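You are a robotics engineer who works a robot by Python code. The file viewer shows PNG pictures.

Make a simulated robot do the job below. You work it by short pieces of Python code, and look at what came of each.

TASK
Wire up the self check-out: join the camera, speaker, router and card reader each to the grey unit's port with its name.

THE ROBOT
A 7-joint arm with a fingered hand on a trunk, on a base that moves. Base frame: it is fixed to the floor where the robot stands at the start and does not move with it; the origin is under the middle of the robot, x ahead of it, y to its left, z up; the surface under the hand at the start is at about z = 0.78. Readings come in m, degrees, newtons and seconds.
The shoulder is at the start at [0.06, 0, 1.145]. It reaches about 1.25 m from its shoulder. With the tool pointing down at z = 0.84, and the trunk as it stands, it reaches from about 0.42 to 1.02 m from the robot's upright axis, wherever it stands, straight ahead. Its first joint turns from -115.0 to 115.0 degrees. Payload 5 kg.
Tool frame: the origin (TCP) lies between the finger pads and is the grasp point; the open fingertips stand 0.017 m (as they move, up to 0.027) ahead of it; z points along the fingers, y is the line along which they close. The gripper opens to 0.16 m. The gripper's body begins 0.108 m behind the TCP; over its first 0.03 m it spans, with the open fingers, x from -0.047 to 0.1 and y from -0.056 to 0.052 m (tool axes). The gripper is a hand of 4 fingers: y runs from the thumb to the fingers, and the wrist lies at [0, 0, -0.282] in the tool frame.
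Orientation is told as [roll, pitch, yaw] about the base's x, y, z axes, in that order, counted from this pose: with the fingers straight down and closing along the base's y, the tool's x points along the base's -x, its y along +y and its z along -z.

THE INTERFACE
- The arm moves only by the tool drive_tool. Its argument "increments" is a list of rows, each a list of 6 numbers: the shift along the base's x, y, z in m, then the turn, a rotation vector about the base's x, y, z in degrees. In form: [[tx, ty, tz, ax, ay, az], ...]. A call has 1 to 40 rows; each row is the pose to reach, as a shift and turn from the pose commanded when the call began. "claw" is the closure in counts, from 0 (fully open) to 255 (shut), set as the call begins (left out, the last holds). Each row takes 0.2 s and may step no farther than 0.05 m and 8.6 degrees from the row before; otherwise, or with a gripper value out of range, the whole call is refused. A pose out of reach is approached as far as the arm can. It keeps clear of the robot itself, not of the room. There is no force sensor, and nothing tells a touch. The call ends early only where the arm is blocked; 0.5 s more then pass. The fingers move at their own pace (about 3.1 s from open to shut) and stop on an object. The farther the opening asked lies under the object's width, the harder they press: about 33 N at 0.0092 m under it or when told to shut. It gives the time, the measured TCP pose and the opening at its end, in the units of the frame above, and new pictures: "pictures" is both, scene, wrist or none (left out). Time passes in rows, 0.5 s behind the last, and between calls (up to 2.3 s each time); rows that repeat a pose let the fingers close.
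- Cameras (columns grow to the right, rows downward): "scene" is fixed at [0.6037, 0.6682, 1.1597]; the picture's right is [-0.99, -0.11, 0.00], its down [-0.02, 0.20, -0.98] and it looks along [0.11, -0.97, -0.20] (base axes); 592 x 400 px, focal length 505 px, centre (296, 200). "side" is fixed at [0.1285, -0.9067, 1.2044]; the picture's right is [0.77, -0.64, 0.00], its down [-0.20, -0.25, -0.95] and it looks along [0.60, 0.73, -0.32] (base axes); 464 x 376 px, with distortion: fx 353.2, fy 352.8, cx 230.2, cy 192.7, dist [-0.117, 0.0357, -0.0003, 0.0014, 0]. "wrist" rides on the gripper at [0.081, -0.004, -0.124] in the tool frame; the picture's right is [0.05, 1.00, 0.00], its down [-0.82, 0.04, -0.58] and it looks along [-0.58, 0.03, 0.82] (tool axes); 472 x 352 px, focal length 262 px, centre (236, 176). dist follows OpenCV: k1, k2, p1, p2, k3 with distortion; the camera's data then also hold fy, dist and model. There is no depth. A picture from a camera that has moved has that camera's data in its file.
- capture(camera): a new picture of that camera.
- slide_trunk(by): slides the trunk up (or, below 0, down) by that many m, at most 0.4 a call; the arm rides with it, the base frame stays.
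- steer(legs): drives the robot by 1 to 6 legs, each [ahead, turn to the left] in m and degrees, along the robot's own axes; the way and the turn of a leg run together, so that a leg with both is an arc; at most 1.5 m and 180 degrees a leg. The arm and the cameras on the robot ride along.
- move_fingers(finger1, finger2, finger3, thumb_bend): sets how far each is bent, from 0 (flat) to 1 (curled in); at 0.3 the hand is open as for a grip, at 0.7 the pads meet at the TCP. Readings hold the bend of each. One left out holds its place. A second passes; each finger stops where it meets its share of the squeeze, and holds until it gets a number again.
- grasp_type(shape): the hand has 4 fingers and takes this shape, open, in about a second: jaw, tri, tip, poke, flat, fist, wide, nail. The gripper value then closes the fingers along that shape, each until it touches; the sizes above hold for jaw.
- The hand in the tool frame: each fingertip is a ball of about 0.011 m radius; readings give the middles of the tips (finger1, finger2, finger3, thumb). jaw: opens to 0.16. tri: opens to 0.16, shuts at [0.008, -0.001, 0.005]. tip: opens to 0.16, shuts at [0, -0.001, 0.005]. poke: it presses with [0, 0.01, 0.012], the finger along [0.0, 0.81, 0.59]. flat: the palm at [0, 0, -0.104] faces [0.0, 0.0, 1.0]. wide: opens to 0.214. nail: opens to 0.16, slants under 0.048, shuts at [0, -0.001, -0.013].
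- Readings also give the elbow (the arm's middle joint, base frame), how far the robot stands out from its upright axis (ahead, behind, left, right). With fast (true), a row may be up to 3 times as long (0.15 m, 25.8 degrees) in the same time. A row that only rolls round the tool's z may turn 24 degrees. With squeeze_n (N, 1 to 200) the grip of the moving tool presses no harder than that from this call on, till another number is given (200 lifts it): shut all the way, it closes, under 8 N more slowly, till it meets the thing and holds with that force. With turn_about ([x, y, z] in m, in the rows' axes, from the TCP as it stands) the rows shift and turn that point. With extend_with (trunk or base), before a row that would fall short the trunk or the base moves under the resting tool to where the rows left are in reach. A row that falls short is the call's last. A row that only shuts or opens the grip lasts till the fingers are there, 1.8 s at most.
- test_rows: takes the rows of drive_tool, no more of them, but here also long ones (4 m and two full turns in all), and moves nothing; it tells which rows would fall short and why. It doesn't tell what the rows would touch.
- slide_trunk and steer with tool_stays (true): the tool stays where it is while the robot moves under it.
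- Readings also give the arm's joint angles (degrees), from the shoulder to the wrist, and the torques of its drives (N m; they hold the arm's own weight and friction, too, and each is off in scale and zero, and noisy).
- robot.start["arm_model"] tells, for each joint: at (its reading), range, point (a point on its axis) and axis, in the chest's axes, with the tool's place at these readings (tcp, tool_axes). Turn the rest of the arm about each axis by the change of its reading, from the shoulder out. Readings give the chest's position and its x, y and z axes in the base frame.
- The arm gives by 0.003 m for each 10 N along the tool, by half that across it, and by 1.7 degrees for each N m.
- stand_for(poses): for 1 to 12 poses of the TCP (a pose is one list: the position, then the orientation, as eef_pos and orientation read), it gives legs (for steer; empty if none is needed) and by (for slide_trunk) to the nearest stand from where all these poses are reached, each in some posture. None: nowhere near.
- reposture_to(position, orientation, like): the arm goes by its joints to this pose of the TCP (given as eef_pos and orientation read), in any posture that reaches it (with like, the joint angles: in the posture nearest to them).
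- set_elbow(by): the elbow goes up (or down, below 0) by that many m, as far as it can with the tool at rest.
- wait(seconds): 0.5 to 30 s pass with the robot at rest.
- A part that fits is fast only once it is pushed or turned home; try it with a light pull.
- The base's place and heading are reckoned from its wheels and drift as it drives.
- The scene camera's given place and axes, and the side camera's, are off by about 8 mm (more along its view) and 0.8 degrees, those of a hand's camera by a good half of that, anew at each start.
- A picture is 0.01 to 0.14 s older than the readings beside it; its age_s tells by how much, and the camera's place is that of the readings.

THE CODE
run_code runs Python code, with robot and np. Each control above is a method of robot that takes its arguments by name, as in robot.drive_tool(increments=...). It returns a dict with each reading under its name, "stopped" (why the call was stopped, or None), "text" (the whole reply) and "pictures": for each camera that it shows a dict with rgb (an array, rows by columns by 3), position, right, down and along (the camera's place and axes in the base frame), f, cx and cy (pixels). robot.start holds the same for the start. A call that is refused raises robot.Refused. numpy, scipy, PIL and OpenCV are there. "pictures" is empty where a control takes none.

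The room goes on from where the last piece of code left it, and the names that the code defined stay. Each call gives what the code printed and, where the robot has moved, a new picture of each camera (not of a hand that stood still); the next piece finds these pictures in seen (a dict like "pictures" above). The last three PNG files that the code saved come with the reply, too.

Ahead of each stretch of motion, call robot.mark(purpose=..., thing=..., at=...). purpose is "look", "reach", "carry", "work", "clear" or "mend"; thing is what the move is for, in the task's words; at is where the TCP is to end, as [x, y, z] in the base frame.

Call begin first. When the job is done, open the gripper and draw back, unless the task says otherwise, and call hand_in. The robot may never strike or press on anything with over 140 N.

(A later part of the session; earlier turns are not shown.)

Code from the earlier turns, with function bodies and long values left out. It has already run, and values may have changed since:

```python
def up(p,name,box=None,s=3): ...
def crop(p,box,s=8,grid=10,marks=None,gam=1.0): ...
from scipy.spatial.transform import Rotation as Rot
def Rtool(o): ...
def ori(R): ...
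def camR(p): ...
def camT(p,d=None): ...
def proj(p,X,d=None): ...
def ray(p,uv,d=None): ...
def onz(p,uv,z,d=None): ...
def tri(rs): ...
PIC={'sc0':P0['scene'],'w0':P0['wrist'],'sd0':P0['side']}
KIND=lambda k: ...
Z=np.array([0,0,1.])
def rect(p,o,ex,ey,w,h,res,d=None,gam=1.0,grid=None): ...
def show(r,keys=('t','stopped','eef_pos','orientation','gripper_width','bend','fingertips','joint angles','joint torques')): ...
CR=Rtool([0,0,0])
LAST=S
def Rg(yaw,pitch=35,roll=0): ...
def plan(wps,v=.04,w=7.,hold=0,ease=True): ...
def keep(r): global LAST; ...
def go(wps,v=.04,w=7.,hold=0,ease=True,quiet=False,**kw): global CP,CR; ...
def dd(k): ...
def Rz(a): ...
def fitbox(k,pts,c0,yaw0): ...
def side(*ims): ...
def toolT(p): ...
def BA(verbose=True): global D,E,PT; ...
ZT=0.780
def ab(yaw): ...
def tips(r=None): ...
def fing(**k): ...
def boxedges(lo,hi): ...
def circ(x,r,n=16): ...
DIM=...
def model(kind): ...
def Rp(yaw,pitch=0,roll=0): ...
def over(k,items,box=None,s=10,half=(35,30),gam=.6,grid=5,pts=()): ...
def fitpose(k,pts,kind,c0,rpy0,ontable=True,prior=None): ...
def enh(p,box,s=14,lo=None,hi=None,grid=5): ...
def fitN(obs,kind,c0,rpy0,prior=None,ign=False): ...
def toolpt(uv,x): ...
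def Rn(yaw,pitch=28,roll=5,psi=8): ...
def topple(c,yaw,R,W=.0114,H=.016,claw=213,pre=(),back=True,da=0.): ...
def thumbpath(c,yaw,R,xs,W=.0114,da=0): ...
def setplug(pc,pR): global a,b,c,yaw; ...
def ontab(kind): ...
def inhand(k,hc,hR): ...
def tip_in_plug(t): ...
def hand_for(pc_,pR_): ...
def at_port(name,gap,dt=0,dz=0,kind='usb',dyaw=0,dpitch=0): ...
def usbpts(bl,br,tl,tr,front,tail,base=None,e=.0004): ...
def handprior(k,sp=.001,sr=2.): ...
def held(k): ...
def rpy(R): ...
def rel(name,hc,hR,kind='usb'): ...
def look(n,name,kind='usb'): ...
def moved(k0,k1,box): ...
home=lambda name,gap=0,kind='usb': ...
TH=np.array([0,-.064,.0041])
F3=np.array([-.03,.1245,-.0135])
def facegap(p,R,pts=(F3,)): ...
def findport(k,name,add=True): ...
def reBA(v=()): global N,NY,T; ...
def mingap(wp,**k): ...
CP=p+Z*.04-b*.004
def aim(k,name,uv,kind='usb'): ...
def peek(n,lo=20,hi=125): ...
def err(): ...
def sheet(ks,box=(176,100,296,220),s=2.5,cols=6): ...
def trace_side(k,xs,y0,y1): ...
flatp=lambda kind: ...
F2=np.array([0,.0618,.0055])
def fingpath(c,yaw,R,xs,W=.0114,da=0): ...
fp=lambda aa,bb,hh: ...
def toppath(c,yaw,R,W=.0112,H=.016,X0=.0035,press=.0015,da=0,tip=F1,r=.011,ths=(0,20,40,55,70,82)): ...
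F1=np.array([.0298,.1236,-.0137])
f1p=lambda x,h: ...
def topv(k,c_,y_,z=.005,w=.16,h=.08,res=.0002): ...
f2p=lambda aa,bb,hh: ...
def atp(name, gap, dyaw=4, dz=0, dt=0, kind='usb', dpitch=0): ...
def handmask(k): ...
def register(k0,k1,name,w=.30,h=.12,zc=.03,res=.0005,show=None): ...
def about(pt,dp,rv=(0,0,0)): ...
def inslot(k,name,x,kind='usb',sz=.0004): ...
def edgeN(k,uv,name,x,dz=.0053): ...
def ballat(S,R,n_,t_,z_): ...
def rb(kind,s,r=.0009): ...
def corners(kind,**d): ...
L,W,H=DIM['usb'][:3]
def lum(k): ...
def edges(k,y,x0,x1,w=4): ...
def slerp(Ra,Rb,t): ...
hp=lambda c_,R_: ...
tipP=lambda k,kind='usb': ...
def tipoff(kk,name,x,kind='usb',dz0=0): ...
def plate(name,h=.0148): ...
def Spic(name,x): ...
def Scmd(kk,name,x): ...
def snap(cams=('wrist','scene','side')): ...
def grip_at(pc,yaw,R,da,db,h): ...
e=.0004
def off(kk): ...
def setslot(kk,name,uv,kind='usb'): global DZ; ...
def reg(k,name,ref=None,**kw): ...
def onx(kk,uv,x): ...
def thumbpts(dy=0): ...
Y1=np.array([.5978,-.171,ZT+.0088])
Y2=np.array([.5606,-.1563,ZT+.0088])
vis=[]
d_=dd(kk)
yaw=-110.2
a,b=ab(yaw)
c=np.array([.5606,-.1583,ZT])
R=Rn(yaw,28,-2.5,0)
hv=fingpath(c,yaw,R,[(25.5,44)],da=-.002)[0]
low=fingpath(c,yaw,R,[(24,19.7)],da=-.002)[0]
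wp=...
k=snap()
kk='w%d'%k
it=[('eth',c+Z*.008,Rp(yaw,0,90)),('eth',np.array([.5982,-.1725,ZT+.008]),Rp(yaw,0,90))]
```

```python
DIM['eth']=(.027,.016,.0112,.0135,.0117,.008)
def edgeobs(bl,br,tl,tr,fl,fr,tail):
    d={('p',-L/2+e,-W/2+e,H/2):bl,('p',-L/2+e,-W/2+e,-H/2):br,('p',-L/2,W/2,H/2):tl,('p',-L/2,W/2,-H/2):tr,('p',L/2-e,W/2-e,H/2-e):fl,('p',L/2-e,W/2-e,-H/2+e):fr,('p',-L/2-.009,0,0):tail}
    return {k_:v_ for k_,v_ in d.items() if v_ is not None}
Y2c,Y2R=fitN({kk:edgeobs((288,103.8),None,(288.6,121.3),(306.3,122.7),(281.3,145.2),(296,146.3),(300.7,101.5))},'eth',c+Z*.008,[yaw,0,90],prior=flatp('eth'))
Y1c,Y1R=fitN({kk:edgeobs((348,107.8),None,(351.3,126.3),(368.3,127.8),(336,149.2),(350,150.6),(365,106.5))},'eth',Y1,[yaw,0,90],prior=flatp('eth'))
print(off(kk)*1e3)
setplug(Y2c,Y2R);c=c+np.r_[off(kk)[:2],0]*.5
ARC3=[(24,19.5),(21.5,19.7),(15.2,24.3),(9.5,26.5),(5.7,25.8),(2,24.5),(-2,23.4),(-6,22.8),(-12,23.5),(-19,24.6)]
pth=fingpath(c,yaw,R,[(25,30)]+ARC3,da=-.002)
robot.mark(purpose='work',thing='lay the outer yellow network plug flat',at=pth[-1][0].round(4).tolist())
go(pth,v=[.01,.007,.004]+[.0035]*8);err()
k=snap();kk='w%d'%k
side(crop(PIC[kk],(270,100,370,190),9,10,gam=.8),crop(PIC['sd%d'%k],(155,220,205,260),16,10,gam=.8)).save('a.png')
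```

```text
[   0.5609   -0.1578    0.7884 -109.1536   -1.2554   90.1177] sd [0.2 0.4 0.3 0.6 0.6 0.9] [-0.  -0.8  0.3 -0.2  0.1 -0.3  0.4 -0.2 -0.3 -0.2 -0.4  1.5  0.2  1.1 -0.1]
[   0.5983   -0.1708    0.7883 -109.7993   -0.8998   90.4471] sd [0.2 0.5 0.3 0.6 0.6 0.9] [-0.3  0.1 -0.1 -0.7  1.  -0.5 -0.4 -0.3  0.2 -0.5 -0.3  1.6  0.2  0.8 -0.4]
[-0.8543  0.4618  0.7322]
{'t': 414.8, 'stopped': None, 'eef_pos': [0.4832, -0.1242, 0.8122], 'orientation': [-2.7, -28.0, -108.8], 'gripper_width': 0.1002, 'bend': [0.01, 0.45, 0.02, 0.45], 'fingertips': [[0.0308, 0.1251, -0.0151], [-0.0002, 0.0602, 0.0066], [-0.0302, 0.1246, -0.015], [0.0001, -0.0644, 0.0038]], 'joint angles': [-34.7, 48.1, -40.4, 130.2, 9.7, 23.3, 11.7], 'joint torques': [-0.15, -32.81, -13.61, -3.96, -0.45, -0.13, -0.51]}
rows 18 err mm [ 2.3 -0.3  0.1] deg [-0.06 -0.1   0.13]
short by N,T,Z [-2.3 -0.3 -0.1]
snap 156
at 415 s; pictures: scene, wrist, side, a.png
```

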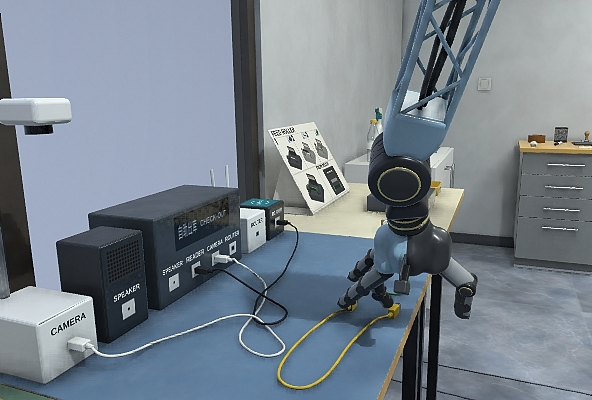

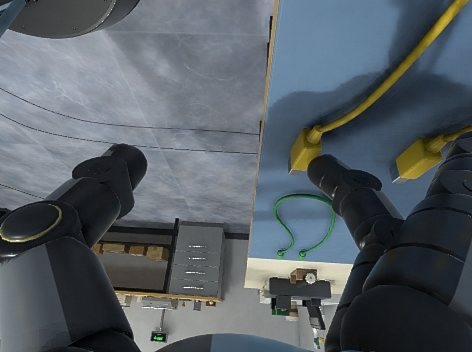

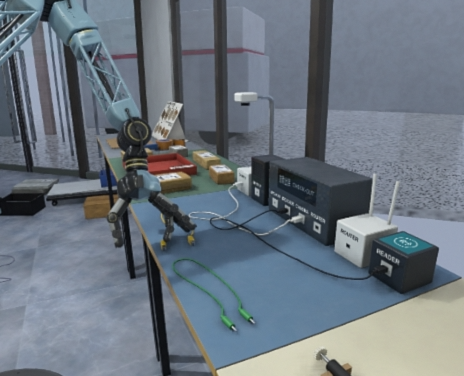

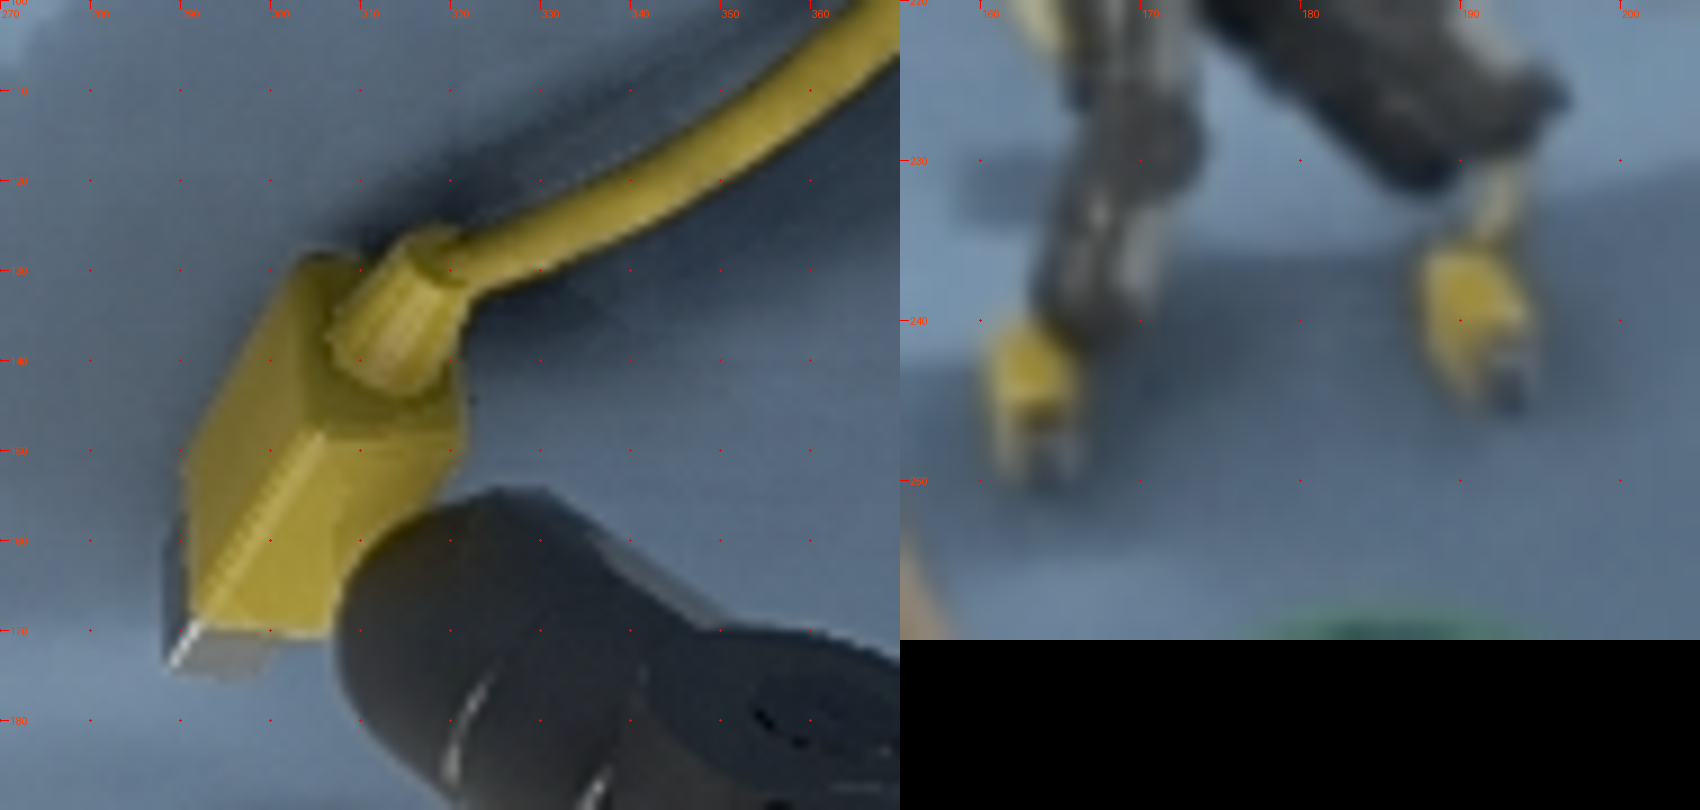

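```python
kk='w156'
Y2c,Y2R=fitN({kk:edgeobs((303,127.8),None,(305,147.6),(322.3,148),(291.3,169.5),(307,171),(318.5,128.3))},'eth',np.array([.523,-.144,ZT+.008]),[yaw,0,90],prior=flatp('eth'))
setplug(Y2c,Y2R)
crop(PIC[kk],(235,60,335,220),7,10,gam=.8).save('a.png')
for uv in ((271,80),(264,130),(258,170),(253,210)):
    q=onz(PIC[kk],uv,ZT,dd(kk));print(q,(q-c)@np.c_[a,b]*1e3)
print('finger2 distal joint',np.round(onx(kk,(363.5,178.5),.011)*1e3,1),'ball',np.round(onx(kk,(327,173),0)*1e3,1))
print('slant mode joint',np.round(onx('w139',(305,176),.011)*1e3,1))
crop(PIC[kk],(300,140,420,240),9,10,gam=.5).save('b.png')
print(robot.start['fingertips'],robot.start['bend'])
```

```text
[   0.5265   -0.1439    0.7885 -113.7335   -1.9212   89.5827] sd [0.2 0.5 0.3 0.6 0.6 0.8] [-0.7 -1.  -0.6 -0.6  1.2  2.7  1.2 -0.6 -0.7 -0.4 -0.3 -0.1 -0.1  1.7  0.4]
[ 0.5142 -0.0885  0.78  ] [-45.7355 -33.571 ]
[ 0.5023 -0.128   0.78  ] [ -4.8197 -28.5569]
[ 0.4865 -0.1795  0.78  ] [ 48.7913 -22.3193]
[ 0.4593 -0.2719  0.78  ] [144.3319 -10.0476]
finger2 distal joint [ 11.   71.8 -15.6] ball [ 0.  60.7  5.2]
slant mode joint [ 11.   39.8 -15.6]
[[0.0298, 0.0896, 0.0067], [0.0003, 0.0899, 0.0071], [-0.0307, 0.0899, 0.0073], [-0.0004, -0.0919, 0.0041]] [0.3, 0.3, 0.3, 0.3]
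at 415 s; pictures: a.png, b.png
```

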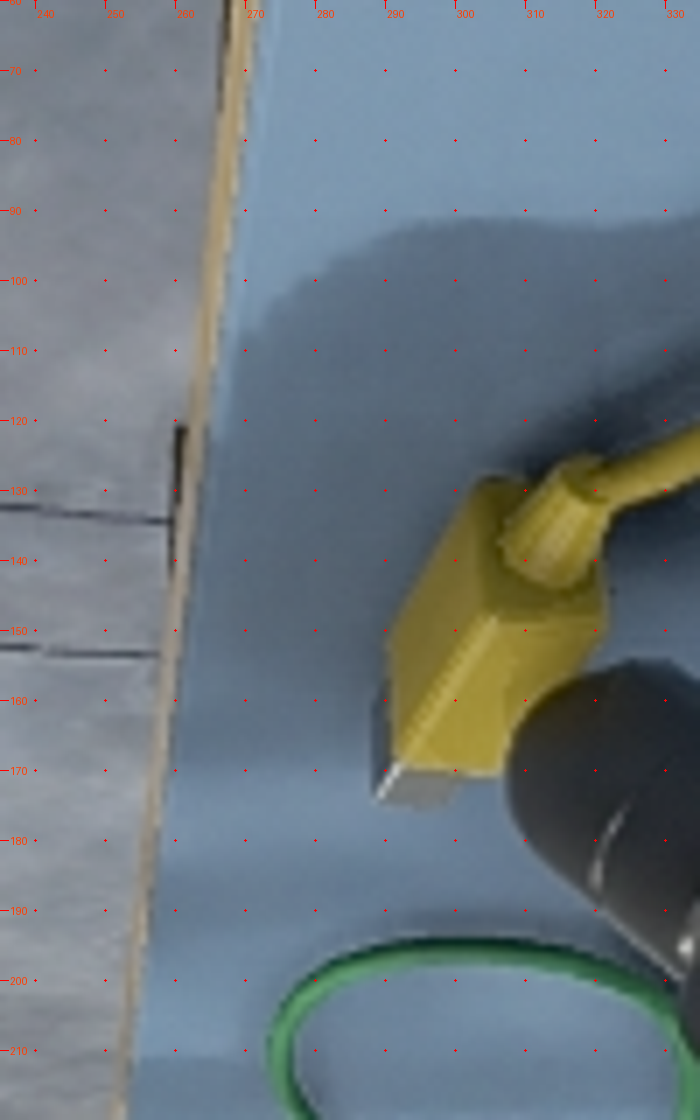

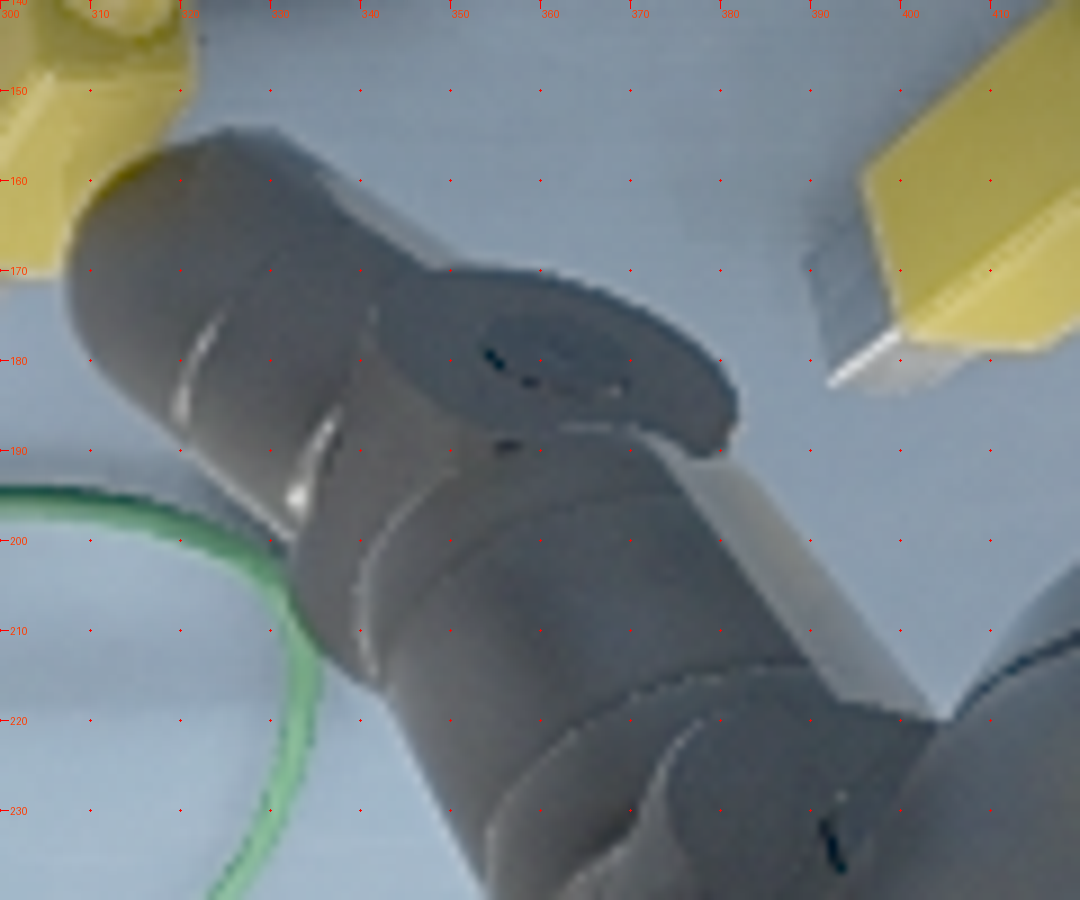

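```python
F2o=np.array([0,.0899,.0068])
def padpath(c,yaw,R,xs,da=0,sg=1):
    """ball of finger 2 at (x from the pivot edge, h); sg=1 rolls toward -b"""
    a,b=ab(yaw);return [(c+a*da+sg*b*(-.0056+x*1e-3)+Z*h*1e-3-R@F2o,R) for x,h in xs]
def rollarc(s0=5,pre=2.2,ths=(0,10,20,32,45,60,75,90)):
    o=[];t1=(11.2-s0)/11
    for th in np.radians(ths):
        u=np.array([np.cos(th),np.sin(th)]);n=np.array([-np.sin(th),np.cos(th)])
        if th<=t1:q=(s0+11*th)*u+27*n
        else:q=11.2*u+16*n+11*np.array([-np.sin(t1),np.cos(t1)])
        o.append((q[0],q[1]-pre))
    return o
print(np.round(rollarc(),1).tolist())
R=Rn(yaw,12,16,0)
hv=padpath(c,yaw,R,[(5,36)],da=-.001)[0]
wp=[(CP+Z*.012+b*.002,CR),((CP+hv[0])/2+Z*.016,slerp(CR,R,.5)),hv]
print(hv[0],np.round(hv[0]+np.array([[0,-.092,.004],F1,F3,F2o])@R.T,3).tolist(),robot.test_rows(increments=plan(wp,v=.012,w=5))['text'])
robot.mark(purpose='mend',thing='roll the outer yellow plug flat with the pad',at=hv[0].round(4).tolist())
go(wp,v=.012,w=5,claw=0,hold=0)
k=snap();kk='w%d'%k
Rt,pt=toolT(PIC[kk]);print('ball a,b,h',(pt+Rt@np.array(LAST['fingertips'][1])-c)@np.c_[a,b,Z]*1e3,(tips()[1]-c)@np.c_[a,b,Z]*1e3)
over(kk,[('eth',Y2c,Y2R)],half=(60,50),s=9,pts=[pt+Rt@F2o]).save('a.png')
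```

```text
[[5.0, 24.8], [2.1, 25.6], [-0.9, 26.2], [-4.9, 26.6], [-9.3, 26.3], [-14.1, 24.8], [-18.4, 22.1], [-21.9, 18.3]]
[ 0.4462 -0.1059  0.7976] [[0.366, -0.071, 0.768], [0.566, -0.124, 0.839], [0.54, -0.176, 0.851], [0.526, -0.143, 0.816]] would fall short: row 8 (row 8: joint 4 at its end (1 is at the shoulder); short by 0.004 m and 1.0 degrees; the last pose is in reach with the trunk moved by 0.05 m; with extend_with the robot looks for a place from which the rows are in reach)
fingertips at the last pose, as now bent (base frame): [[0.568, -0.124, 0.84], [0.501, -0.132, 0.808], [0.541, -0.177, 0.852], [0.391, -0.083, 0.777]]
{'t': 416.9, 'stopped': None, 'eef_pos': [0.4508, -0.1053, 0.8024], 'orientation': [15.4, -12.5, -116.8], 'gripper_width': 0.1602, 'bend': [0.01, 0.3, 0.02, 0.3], 'fingertips': [[0.0308, 0.1251, -0.0151], [0.0004, 0.091, 0.006], [-0.0302, 0.1246, -0.015], [0.0009, -0.0926, 0.0033]], 'joint angles': [-20.8, 38.3, -25.6, 146.8, 14.1, -10.6, 12.4], 'joint torques': [1.34, -29.31, -9.46, -2.63, -0.07, -1.0, -0.33]}
rows 8 err mm [4.6 0.6 4.8] deg [-0.45  1.26  0.09]
snap 157
ball a,b,h [-3.1596  5.595  38.2042] [-4.3969  4.5695 40.2588]
at 417 s; pictures: scene, wrist, side, a.png
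```

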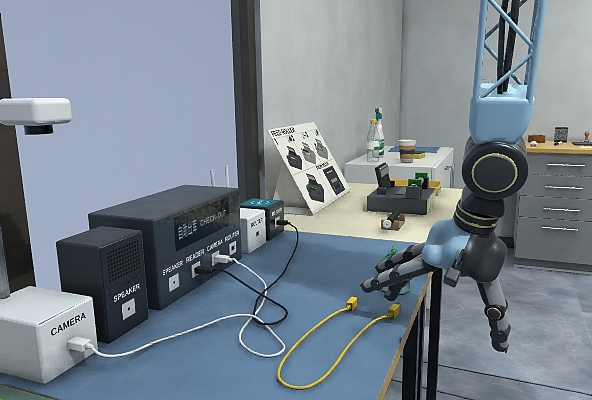

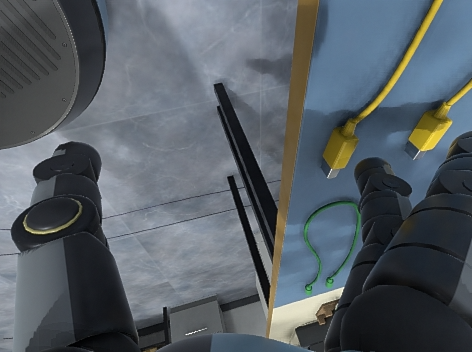

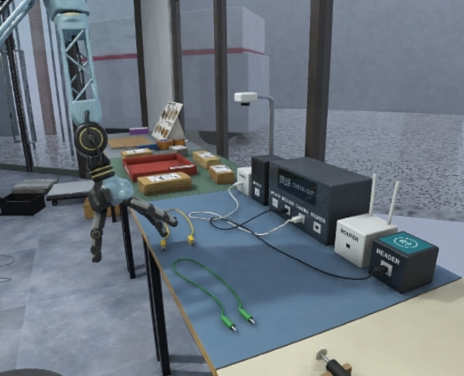

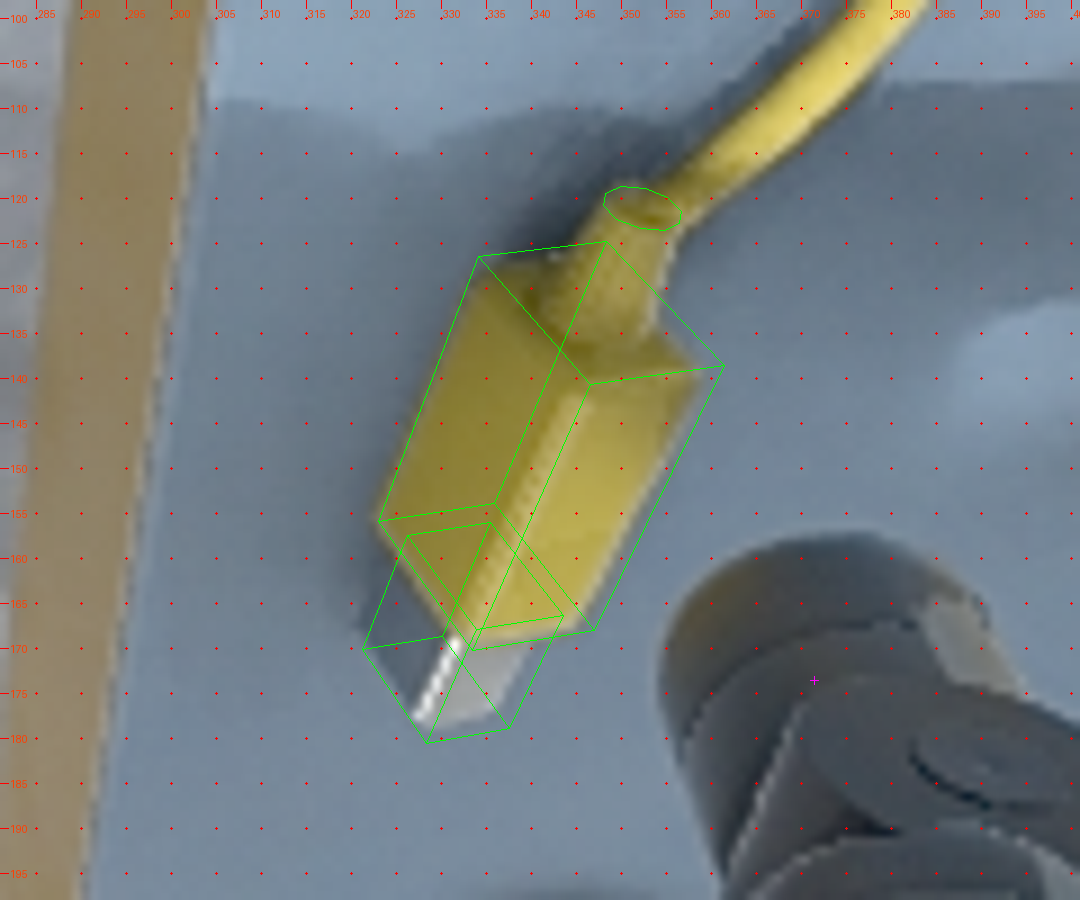

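```python
r=robot.slide_trunk(by=.10,tool_stays=True);keep(r);show(r)
print(r['text'][:600])
CP=np.array(r['eef_pos']);CR=Rtool(r['orientation'])
pth=padpath(c,yaw,R,rollarc(),da=-.001)
print(robot.test_rows(increments=plan(pth,v=.004))['text'])
```

```text
{'t': 419.1, 'stopped': None, 'eef_pos': [0.4507, -0.1065, 0.8015], 'orientation': [15.3, -12.4, -116.8], 'gripper_width': 0.1602, 'bend': [0.01, 0.3, 0.02, 0.3], 'fingertips': [[0.0308, 0.1251, -0.0151], [0.0004, 0.091, 0.006], [-0.0302, 0.1246, -0.015], [0.0009, -0.0926, 0.0033]], 'joint angles': [-13.5, 52.9, -16.5, 142.4, 14.4, -21.9, 15.6], 'joint torques': [-0.74, -33.87, -10.0, -0.47, 0.26, -0.88, -0.46]}
t: 419.1
eef_pos: [0.4507, -0.1065, 0.8015]
orientation: [15.3, -12.4, -116.8]
gripper_width: 0.1602
shape: nail
bend: [0.01, 0.3, 0.02, 0.3]
fingertips: [[0.0308, 0.1251, -0.0151], [0.0004, 0.091, 0.006], [-0.0302, 0.1246, -0.015], [0.0009, -0.0926, 0.0033]]
joint angles: [-13.5, 52.9, -16.5, 142.4, 14.4, -21.9, 15.6]
joint torques: [-0.74, -33.87, -10.0, -0.47, 0.26, -0.88, -0.46]
elbow: [0.4729, 0.0894, 1.5106]
trunk travel left (down, up): [-0.6, 0.39]
robot x, y, heading: [-0.0018, -0.0005, -0.1]
stands out: [0.59, 0.31, 0.35, 0.35]
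chest position: [-0.0004, -0.0001, 1.2436]
chest axes: [
every row is in reach
fingertips at the last pose, as now bent (base frame): [[0.542, -0.113, 0.822], [0.502, -0.133, 0.799], [0.515, -0.166, 0.834], [0.339, -0.061, 0.751]]
at 419 s; pictures: scene, wrist, side
```

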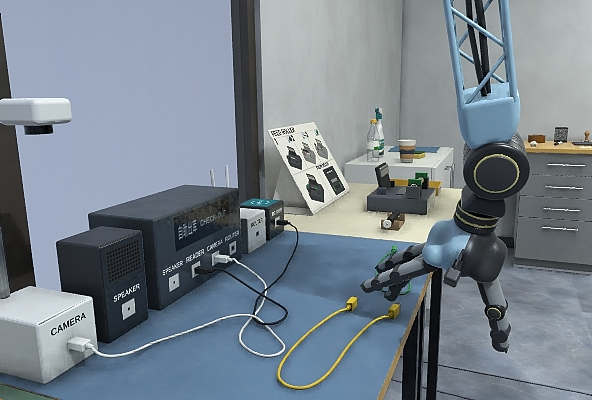

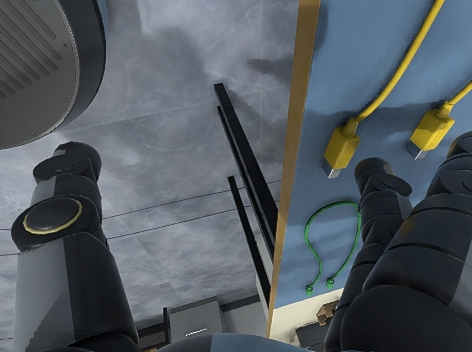

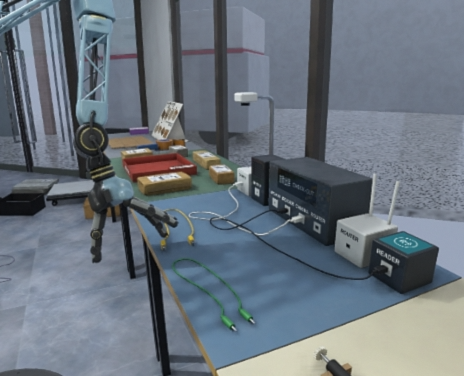

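```python
F2o=np.array([.0003,.0905,.0064]);c=c-b*.0006
ra=rollarc()
go(padpath(c,yaw,R,[(5,31),ra[0]],da=-.001),v=[.005,.003]);err()
k=snap(('wrist','side'));kk='w%d'%k
Rt,pt=toolT(PIC[kk]);print('ball a,b,h',(pt+Rt@np.array(LAST['fingertips'][1])-c)@np.c_[a,b,Z]*1e3,(tips()[1]-c)@np.c_[a,b,Z]*1e3)
side(over(kk,[('eth',Y2c,Y2R)],half=(45,45),s=9,pts=[pt+Rt@F2o]),crop(PIC['sd%d'%k],(145,220,190,262),19,10,gam=.8)).save('a.png')
```

```text
{'t': 420.6, 'stopped': None, 'eef_pos': [0.444, -0.1062, 0.7867], 'orientation': [16.6, -11.9, -117.1], 'gripper_width': 0.1602, 'bend': [0.01, 0.29, 0.02, 0.3], 'fingertips': [[0.0308, 0.1251, -0.0151], [0.0004, 0.091, 0.006], [-0.0302, 0.1246, -0.015], [0.0009, -0.0926, 0.0033]], 'joint angles': [-12.4, 55.4, -15.0, 142.8, 14.3, -26.2, 16.7], 'joint torques': [0.35, -34.06, -9.01, 0.14, 0.23, -0.89, -0.57]}
rows 6 err mm [-1.  -0.4  0.8] deg [-0.45 -0.06  0.04]
short by N,T,Z [ 0.9  0.7 -0.8]
snap 158
ball a,b,h [ 0.0907  0.5911 26.1469] [-0.589  -1.0889 26.4301]
at 421 s; pictures: scene, wrist, side, a.png
```

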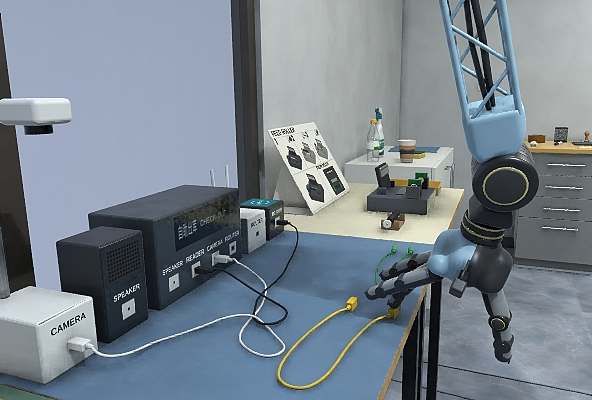

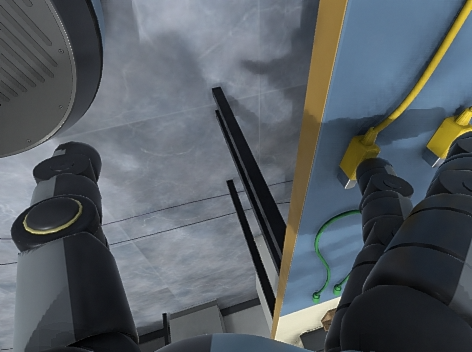

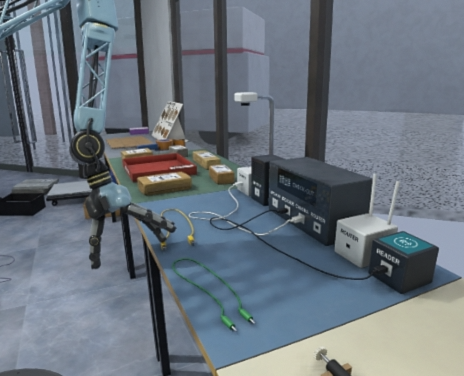

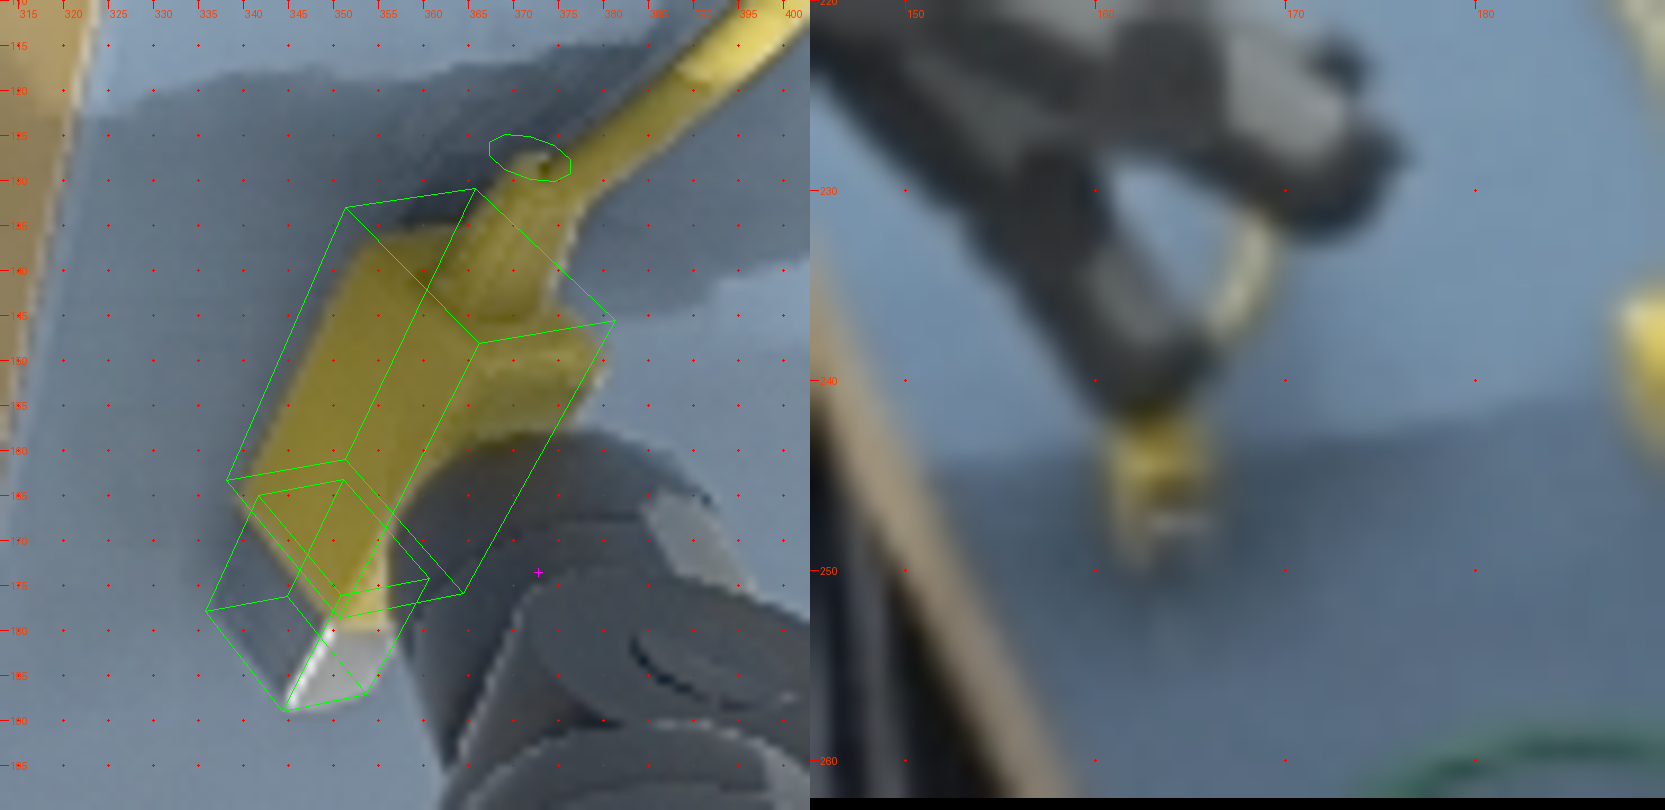

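```python
ra=rollarc(pre=2.6)
go(padpath(c,yaw,R,ra[1:5],da=-.001),v=.003);err()
k=snap(('wrist','side'));kk='w%d'%k
Rt,pt=toolT(PIC[kk]);print('ball a,b,h',(pt+Rt@np.array(LAST['fingertips'][1])-c)@np.c_[a,b,Z]*1e3,(tips()[1]-c)@np.c_[a,b,Z]*1e3)
def rolled(c,yaw,th,sg=1):
    a,b=ab(yaw);Rr=Rot.from_rotvec(a*np.radians(th)*sg).as_matrix();P=c-sg*b*.0056
    return P+Rr@(c+Z*.008-P),Rr@Rp(yaw,0,90)
side(over(kk,[('eth',*rolled(c,yaw,45))],half=(45,45),s=9,pts=[pt+Rt@F2o]),crop(PIC['sd%d'%k],(145,220,190,262),19,10,gam=.8)).save('a.png')
```

```text
{'t': 422.3, 'stopped': None, 'eef_pos': [0.431, -0.1004, 0.7875], 'orientation': [16.5, -11.9, -117.0], 'gripper_width': 0.1602, 'bend': [0.01, 0.3, 0.02, 0.3], 'fingertips': [[0.0308, 0.1251, -0.0151], [-0.0002, 0.0893, 0.007], [-0.0302, 0.1246, -0.015], [0.0009, -0.0926, 0.0033]], 'joint angles': [-12.8, 55.6, -14.4, 144.2, 14.6, -27.6, 17.2], 'joint torques': [-0.25, -33.29, -9.18, 1.49, 0.4, -1.07, -0.34]}
rows 7 err mm [-1.  -0.3  0.4] deg [-0.4   0.03  0.12]
short by N,T,Z [ 0.8  0.6 -0.4]
snap 159
ball a,b,h [  0.5606 -15.3402  24.5168] [  0.0187 -16.6836  25.7912]
at 422 s; pictures: scene, wrist, side, a.png
```

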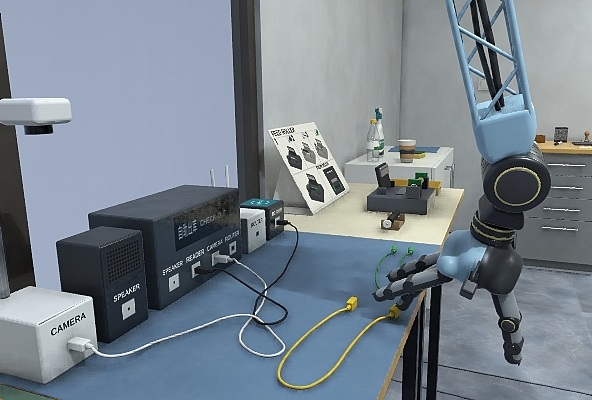

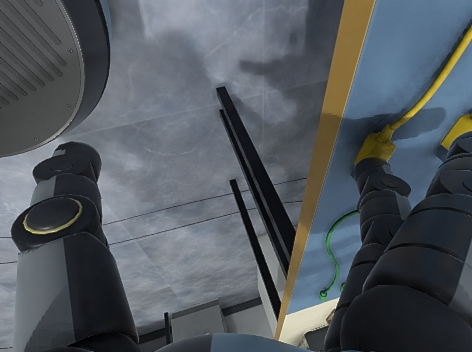

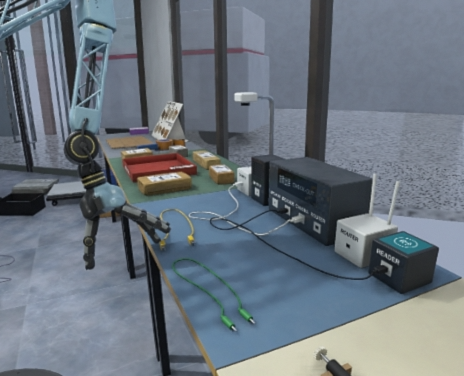

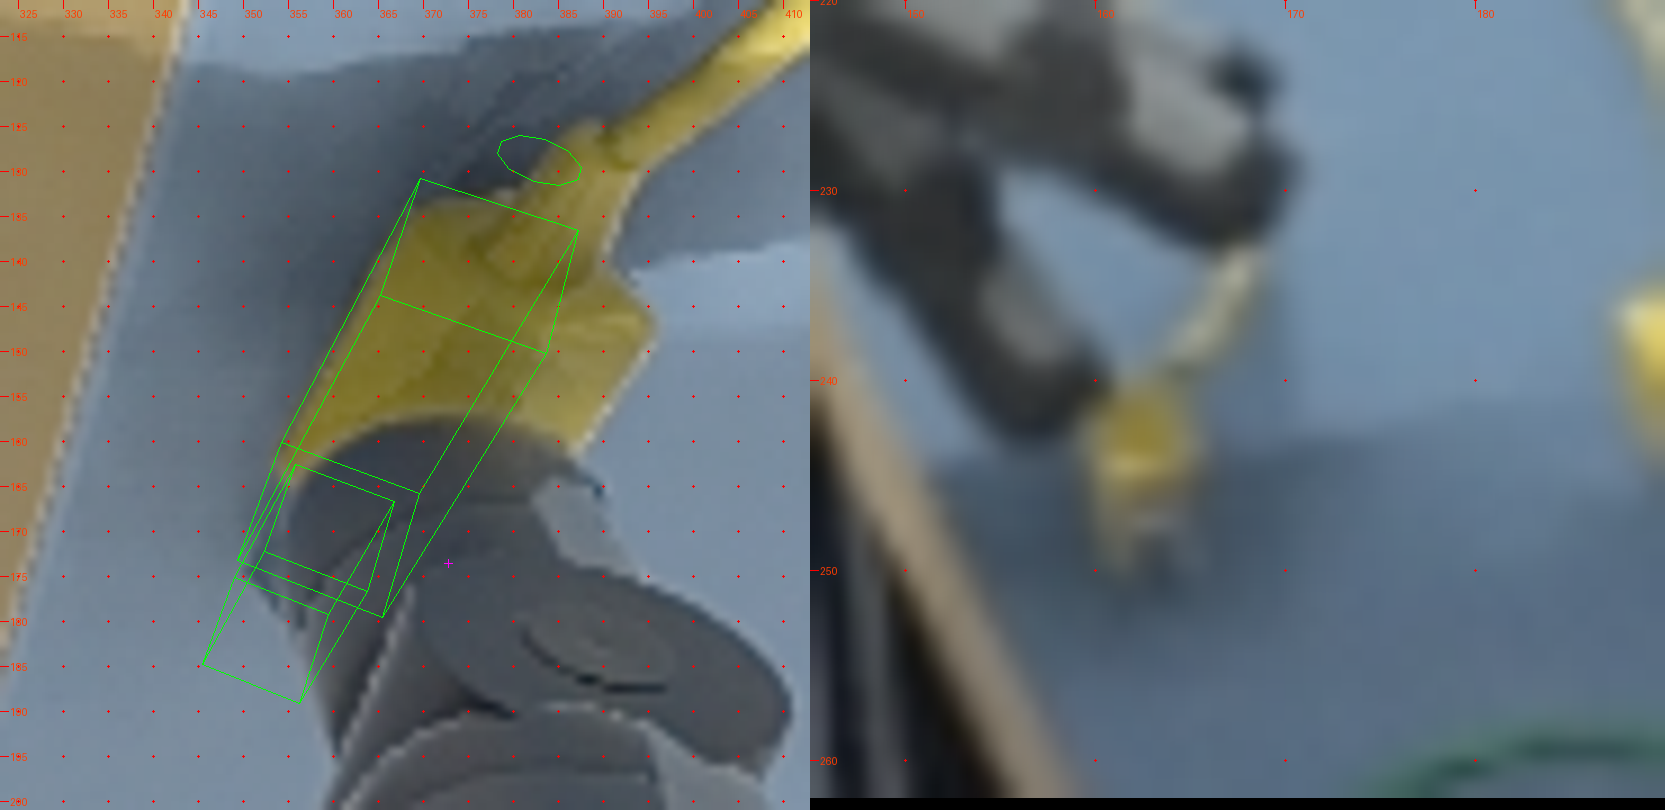

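```python
go(padpath(c,yaw,R,[(-3,28),(4.5,27.5),(5,22.3)],da=-.001),v=[.005,.005,.003],hold=1);err()
k=snap(('wrist','side'));kk='w%d'%k
Rt,pt=toolT(PIC[kk]);print('ball a,b,h',(pt+Rt@np.array(LAST['fingertips'][1])-c)@np.c_[a,b,Z]*1e3,(tips()[1]-c)@np.c_[a,b,Z]*1e3)
side(over(kk,[('eth',*rolled(c,yaw,0))],half=(45,45),s=9,pts=[pt+Rt@F2o]),crop(PIC['sd%d'%k],(145,220,190,262),19,10,gam=.8)).save('a.png')
```

```text
{'t': 424.4, 'stopped': None, 'eef_pos': [0.4437, -0.1063, 0.7841], 'orientation': [16.7, -11.7, -117.4], 'gripper_width': 0.159, 'bend': [0.01, 0.29, 0.02, 0.3], 'fingertips': [[0.0308, 0.1251, -0.0151], [-0.0001, 0.0914, 0.0049], [-0.0302, 0.1246, -0.015], [0.0009, -0.0926, 0.0033]], 'joint angles': [-12.2, 55.7, -14.8, 142.7, 14.3, -26.7, 16.9], 'joint torques': [1.59, -32.91, -7.96, 0.46, -0.14, -0.9, -0.58]}
rows 8 err mm [-1.3 -0.5  0.7] deg [-0.31 -0.24 -0.24]
short by N,T,Z [ 1.1  0.9 -0.7]
snap 160
ball a,b,h [ 1.2864  0.6769 25.8913] [ 0.381  -1.315  25.2435]
at 425 s; pictures: scene, wrist, side, a.png
```

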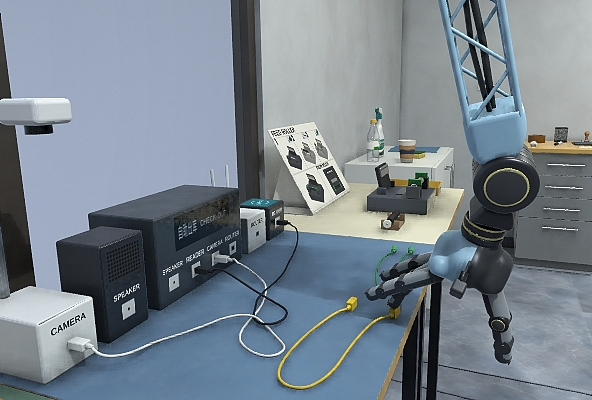

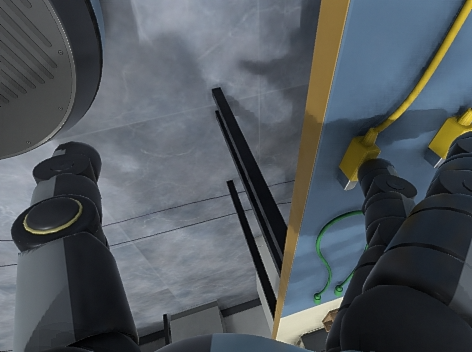

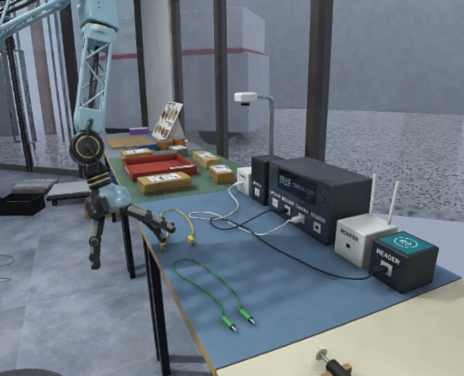

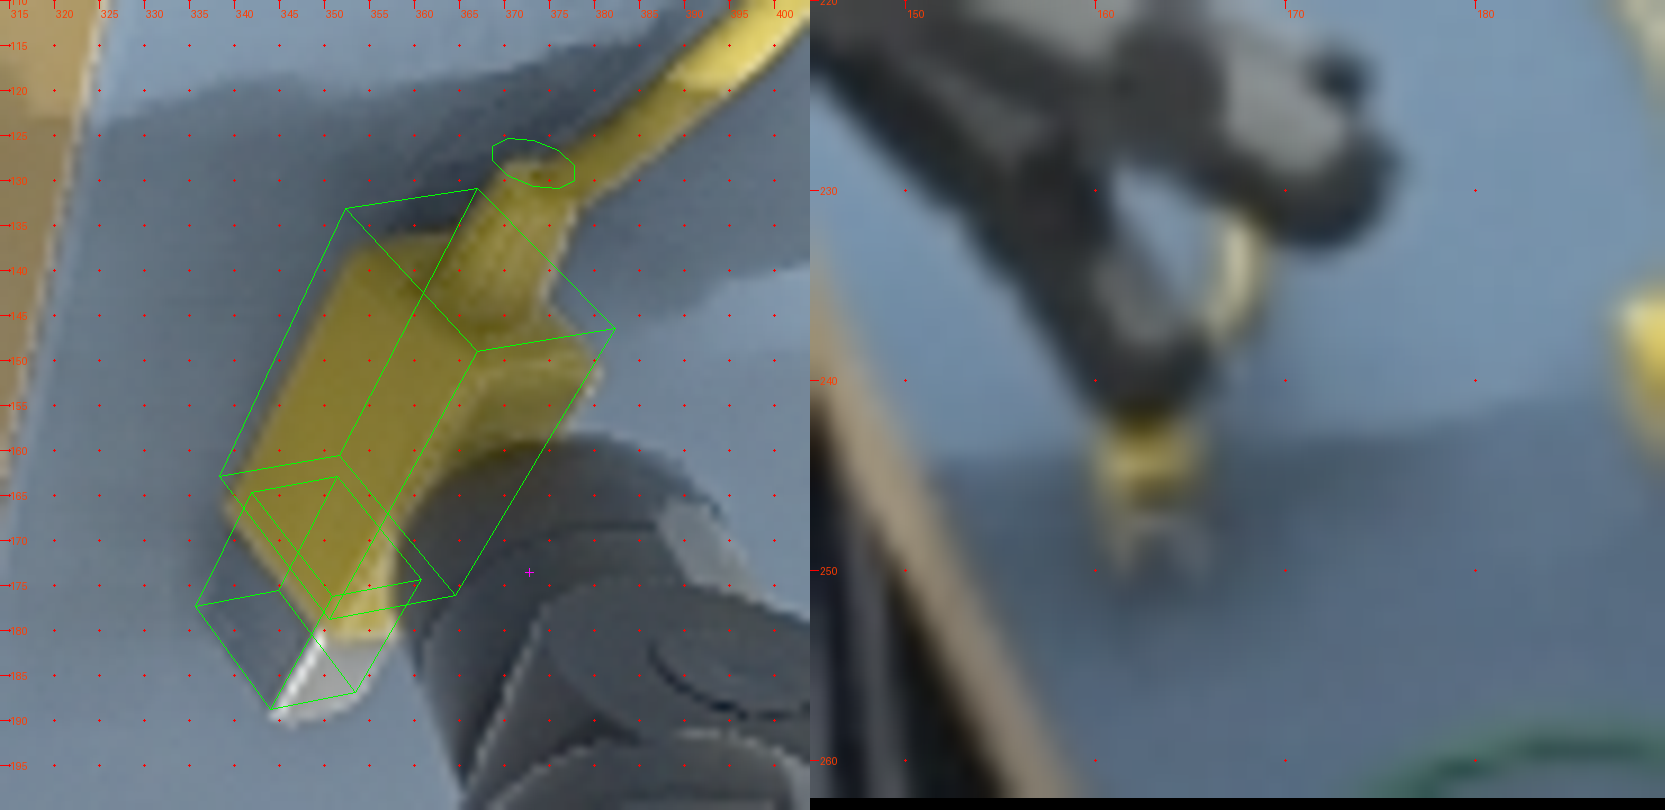

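```python
def rollarc(s0=5,pre=4.5,r=9.5,ths=(0,10,20,32,45,60,75,90)):
    o=[];t1=(10.8-s0)/r
    for th in np.radians(ths):
        u=np.array([np.cos(th),np.sin(th)]);n=np.array([-np.sin(th),np.cos(th)])
        q=(s0+r*th)*u+(16+r)*n if th<=t1 else 10.8*u+16*n+r*np.array([-np.sin(t1),np.cos(t1)])
        o.append((q[0],q[1]-pre))
    return o
ra=rollarc();print(np.round(ra,1).tolist())
go(padpath(c,yaw,R,ra[0:5],da=-.001),v=.003);err()
k=snap(('wrist','side'));kk='w%d'%k
Rt,pt=toolT(PIC[kk]);print('ball a,b,h',(pt+Rt@np.array(LAST['fingertips'][1])-c)@np.c_[a,b,Z]*1e3,(tips()[1]-c)@np.c_[a,b,Z]*1e3)
side(over(kk,[('eth',*rolled(c,yaw,45))],half=(45,45),s=9,pts=[pt+Rt@F2o]),crop(PIC['sd%d'%k],(145,220,190,262),19,10,gam=.8)).save('a.png')
```

```text
[[5.0, 21.0], [2.1, 21.8], [-0.9, 22.3], [-4.8, 22.6], [-9.1, 22.2], [-13.9, 20.6], [-18.1, 17.9], [-21.4, 14.1]]
{'t': 426.4, 'stopped': None, 'eef_pos': [0.4312, -0.0994, 0.7852], 'orientation': [17.1, -11.7, -117.4], 'gripper_width': 0.1591, 'bend': [0.01, 0.31, 0.02, 0.3], 'fingertips': [[0.0308, 0.1251, -0.0151], [0.0001, 0.0888, 0.0072], [-0.0302, 0.1246, -0.015], [0.0009, -0.0926, 0.0033]], 'joint angles': [-12.8, 56.0, -14.2, 144.4, 15.0, -28.9, 17.4], 'joint torques': [-0.13, -32.24, -8.6, 0.19, -0.03, -0.62, -0.6]}
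rows 7 err mm [-0.9  0.7  1.8] deg [-0.49 -0.58 -0.16]
short by N,T,Z [ 1.1 -0.4 -1.8]
snap 161
ball a,b,h [  0.3689 -15.0747  23.6218] [ -0.7512 -17.5103  24.0093]
at 426 s; pictures: scene, wrist, side, a.png
```

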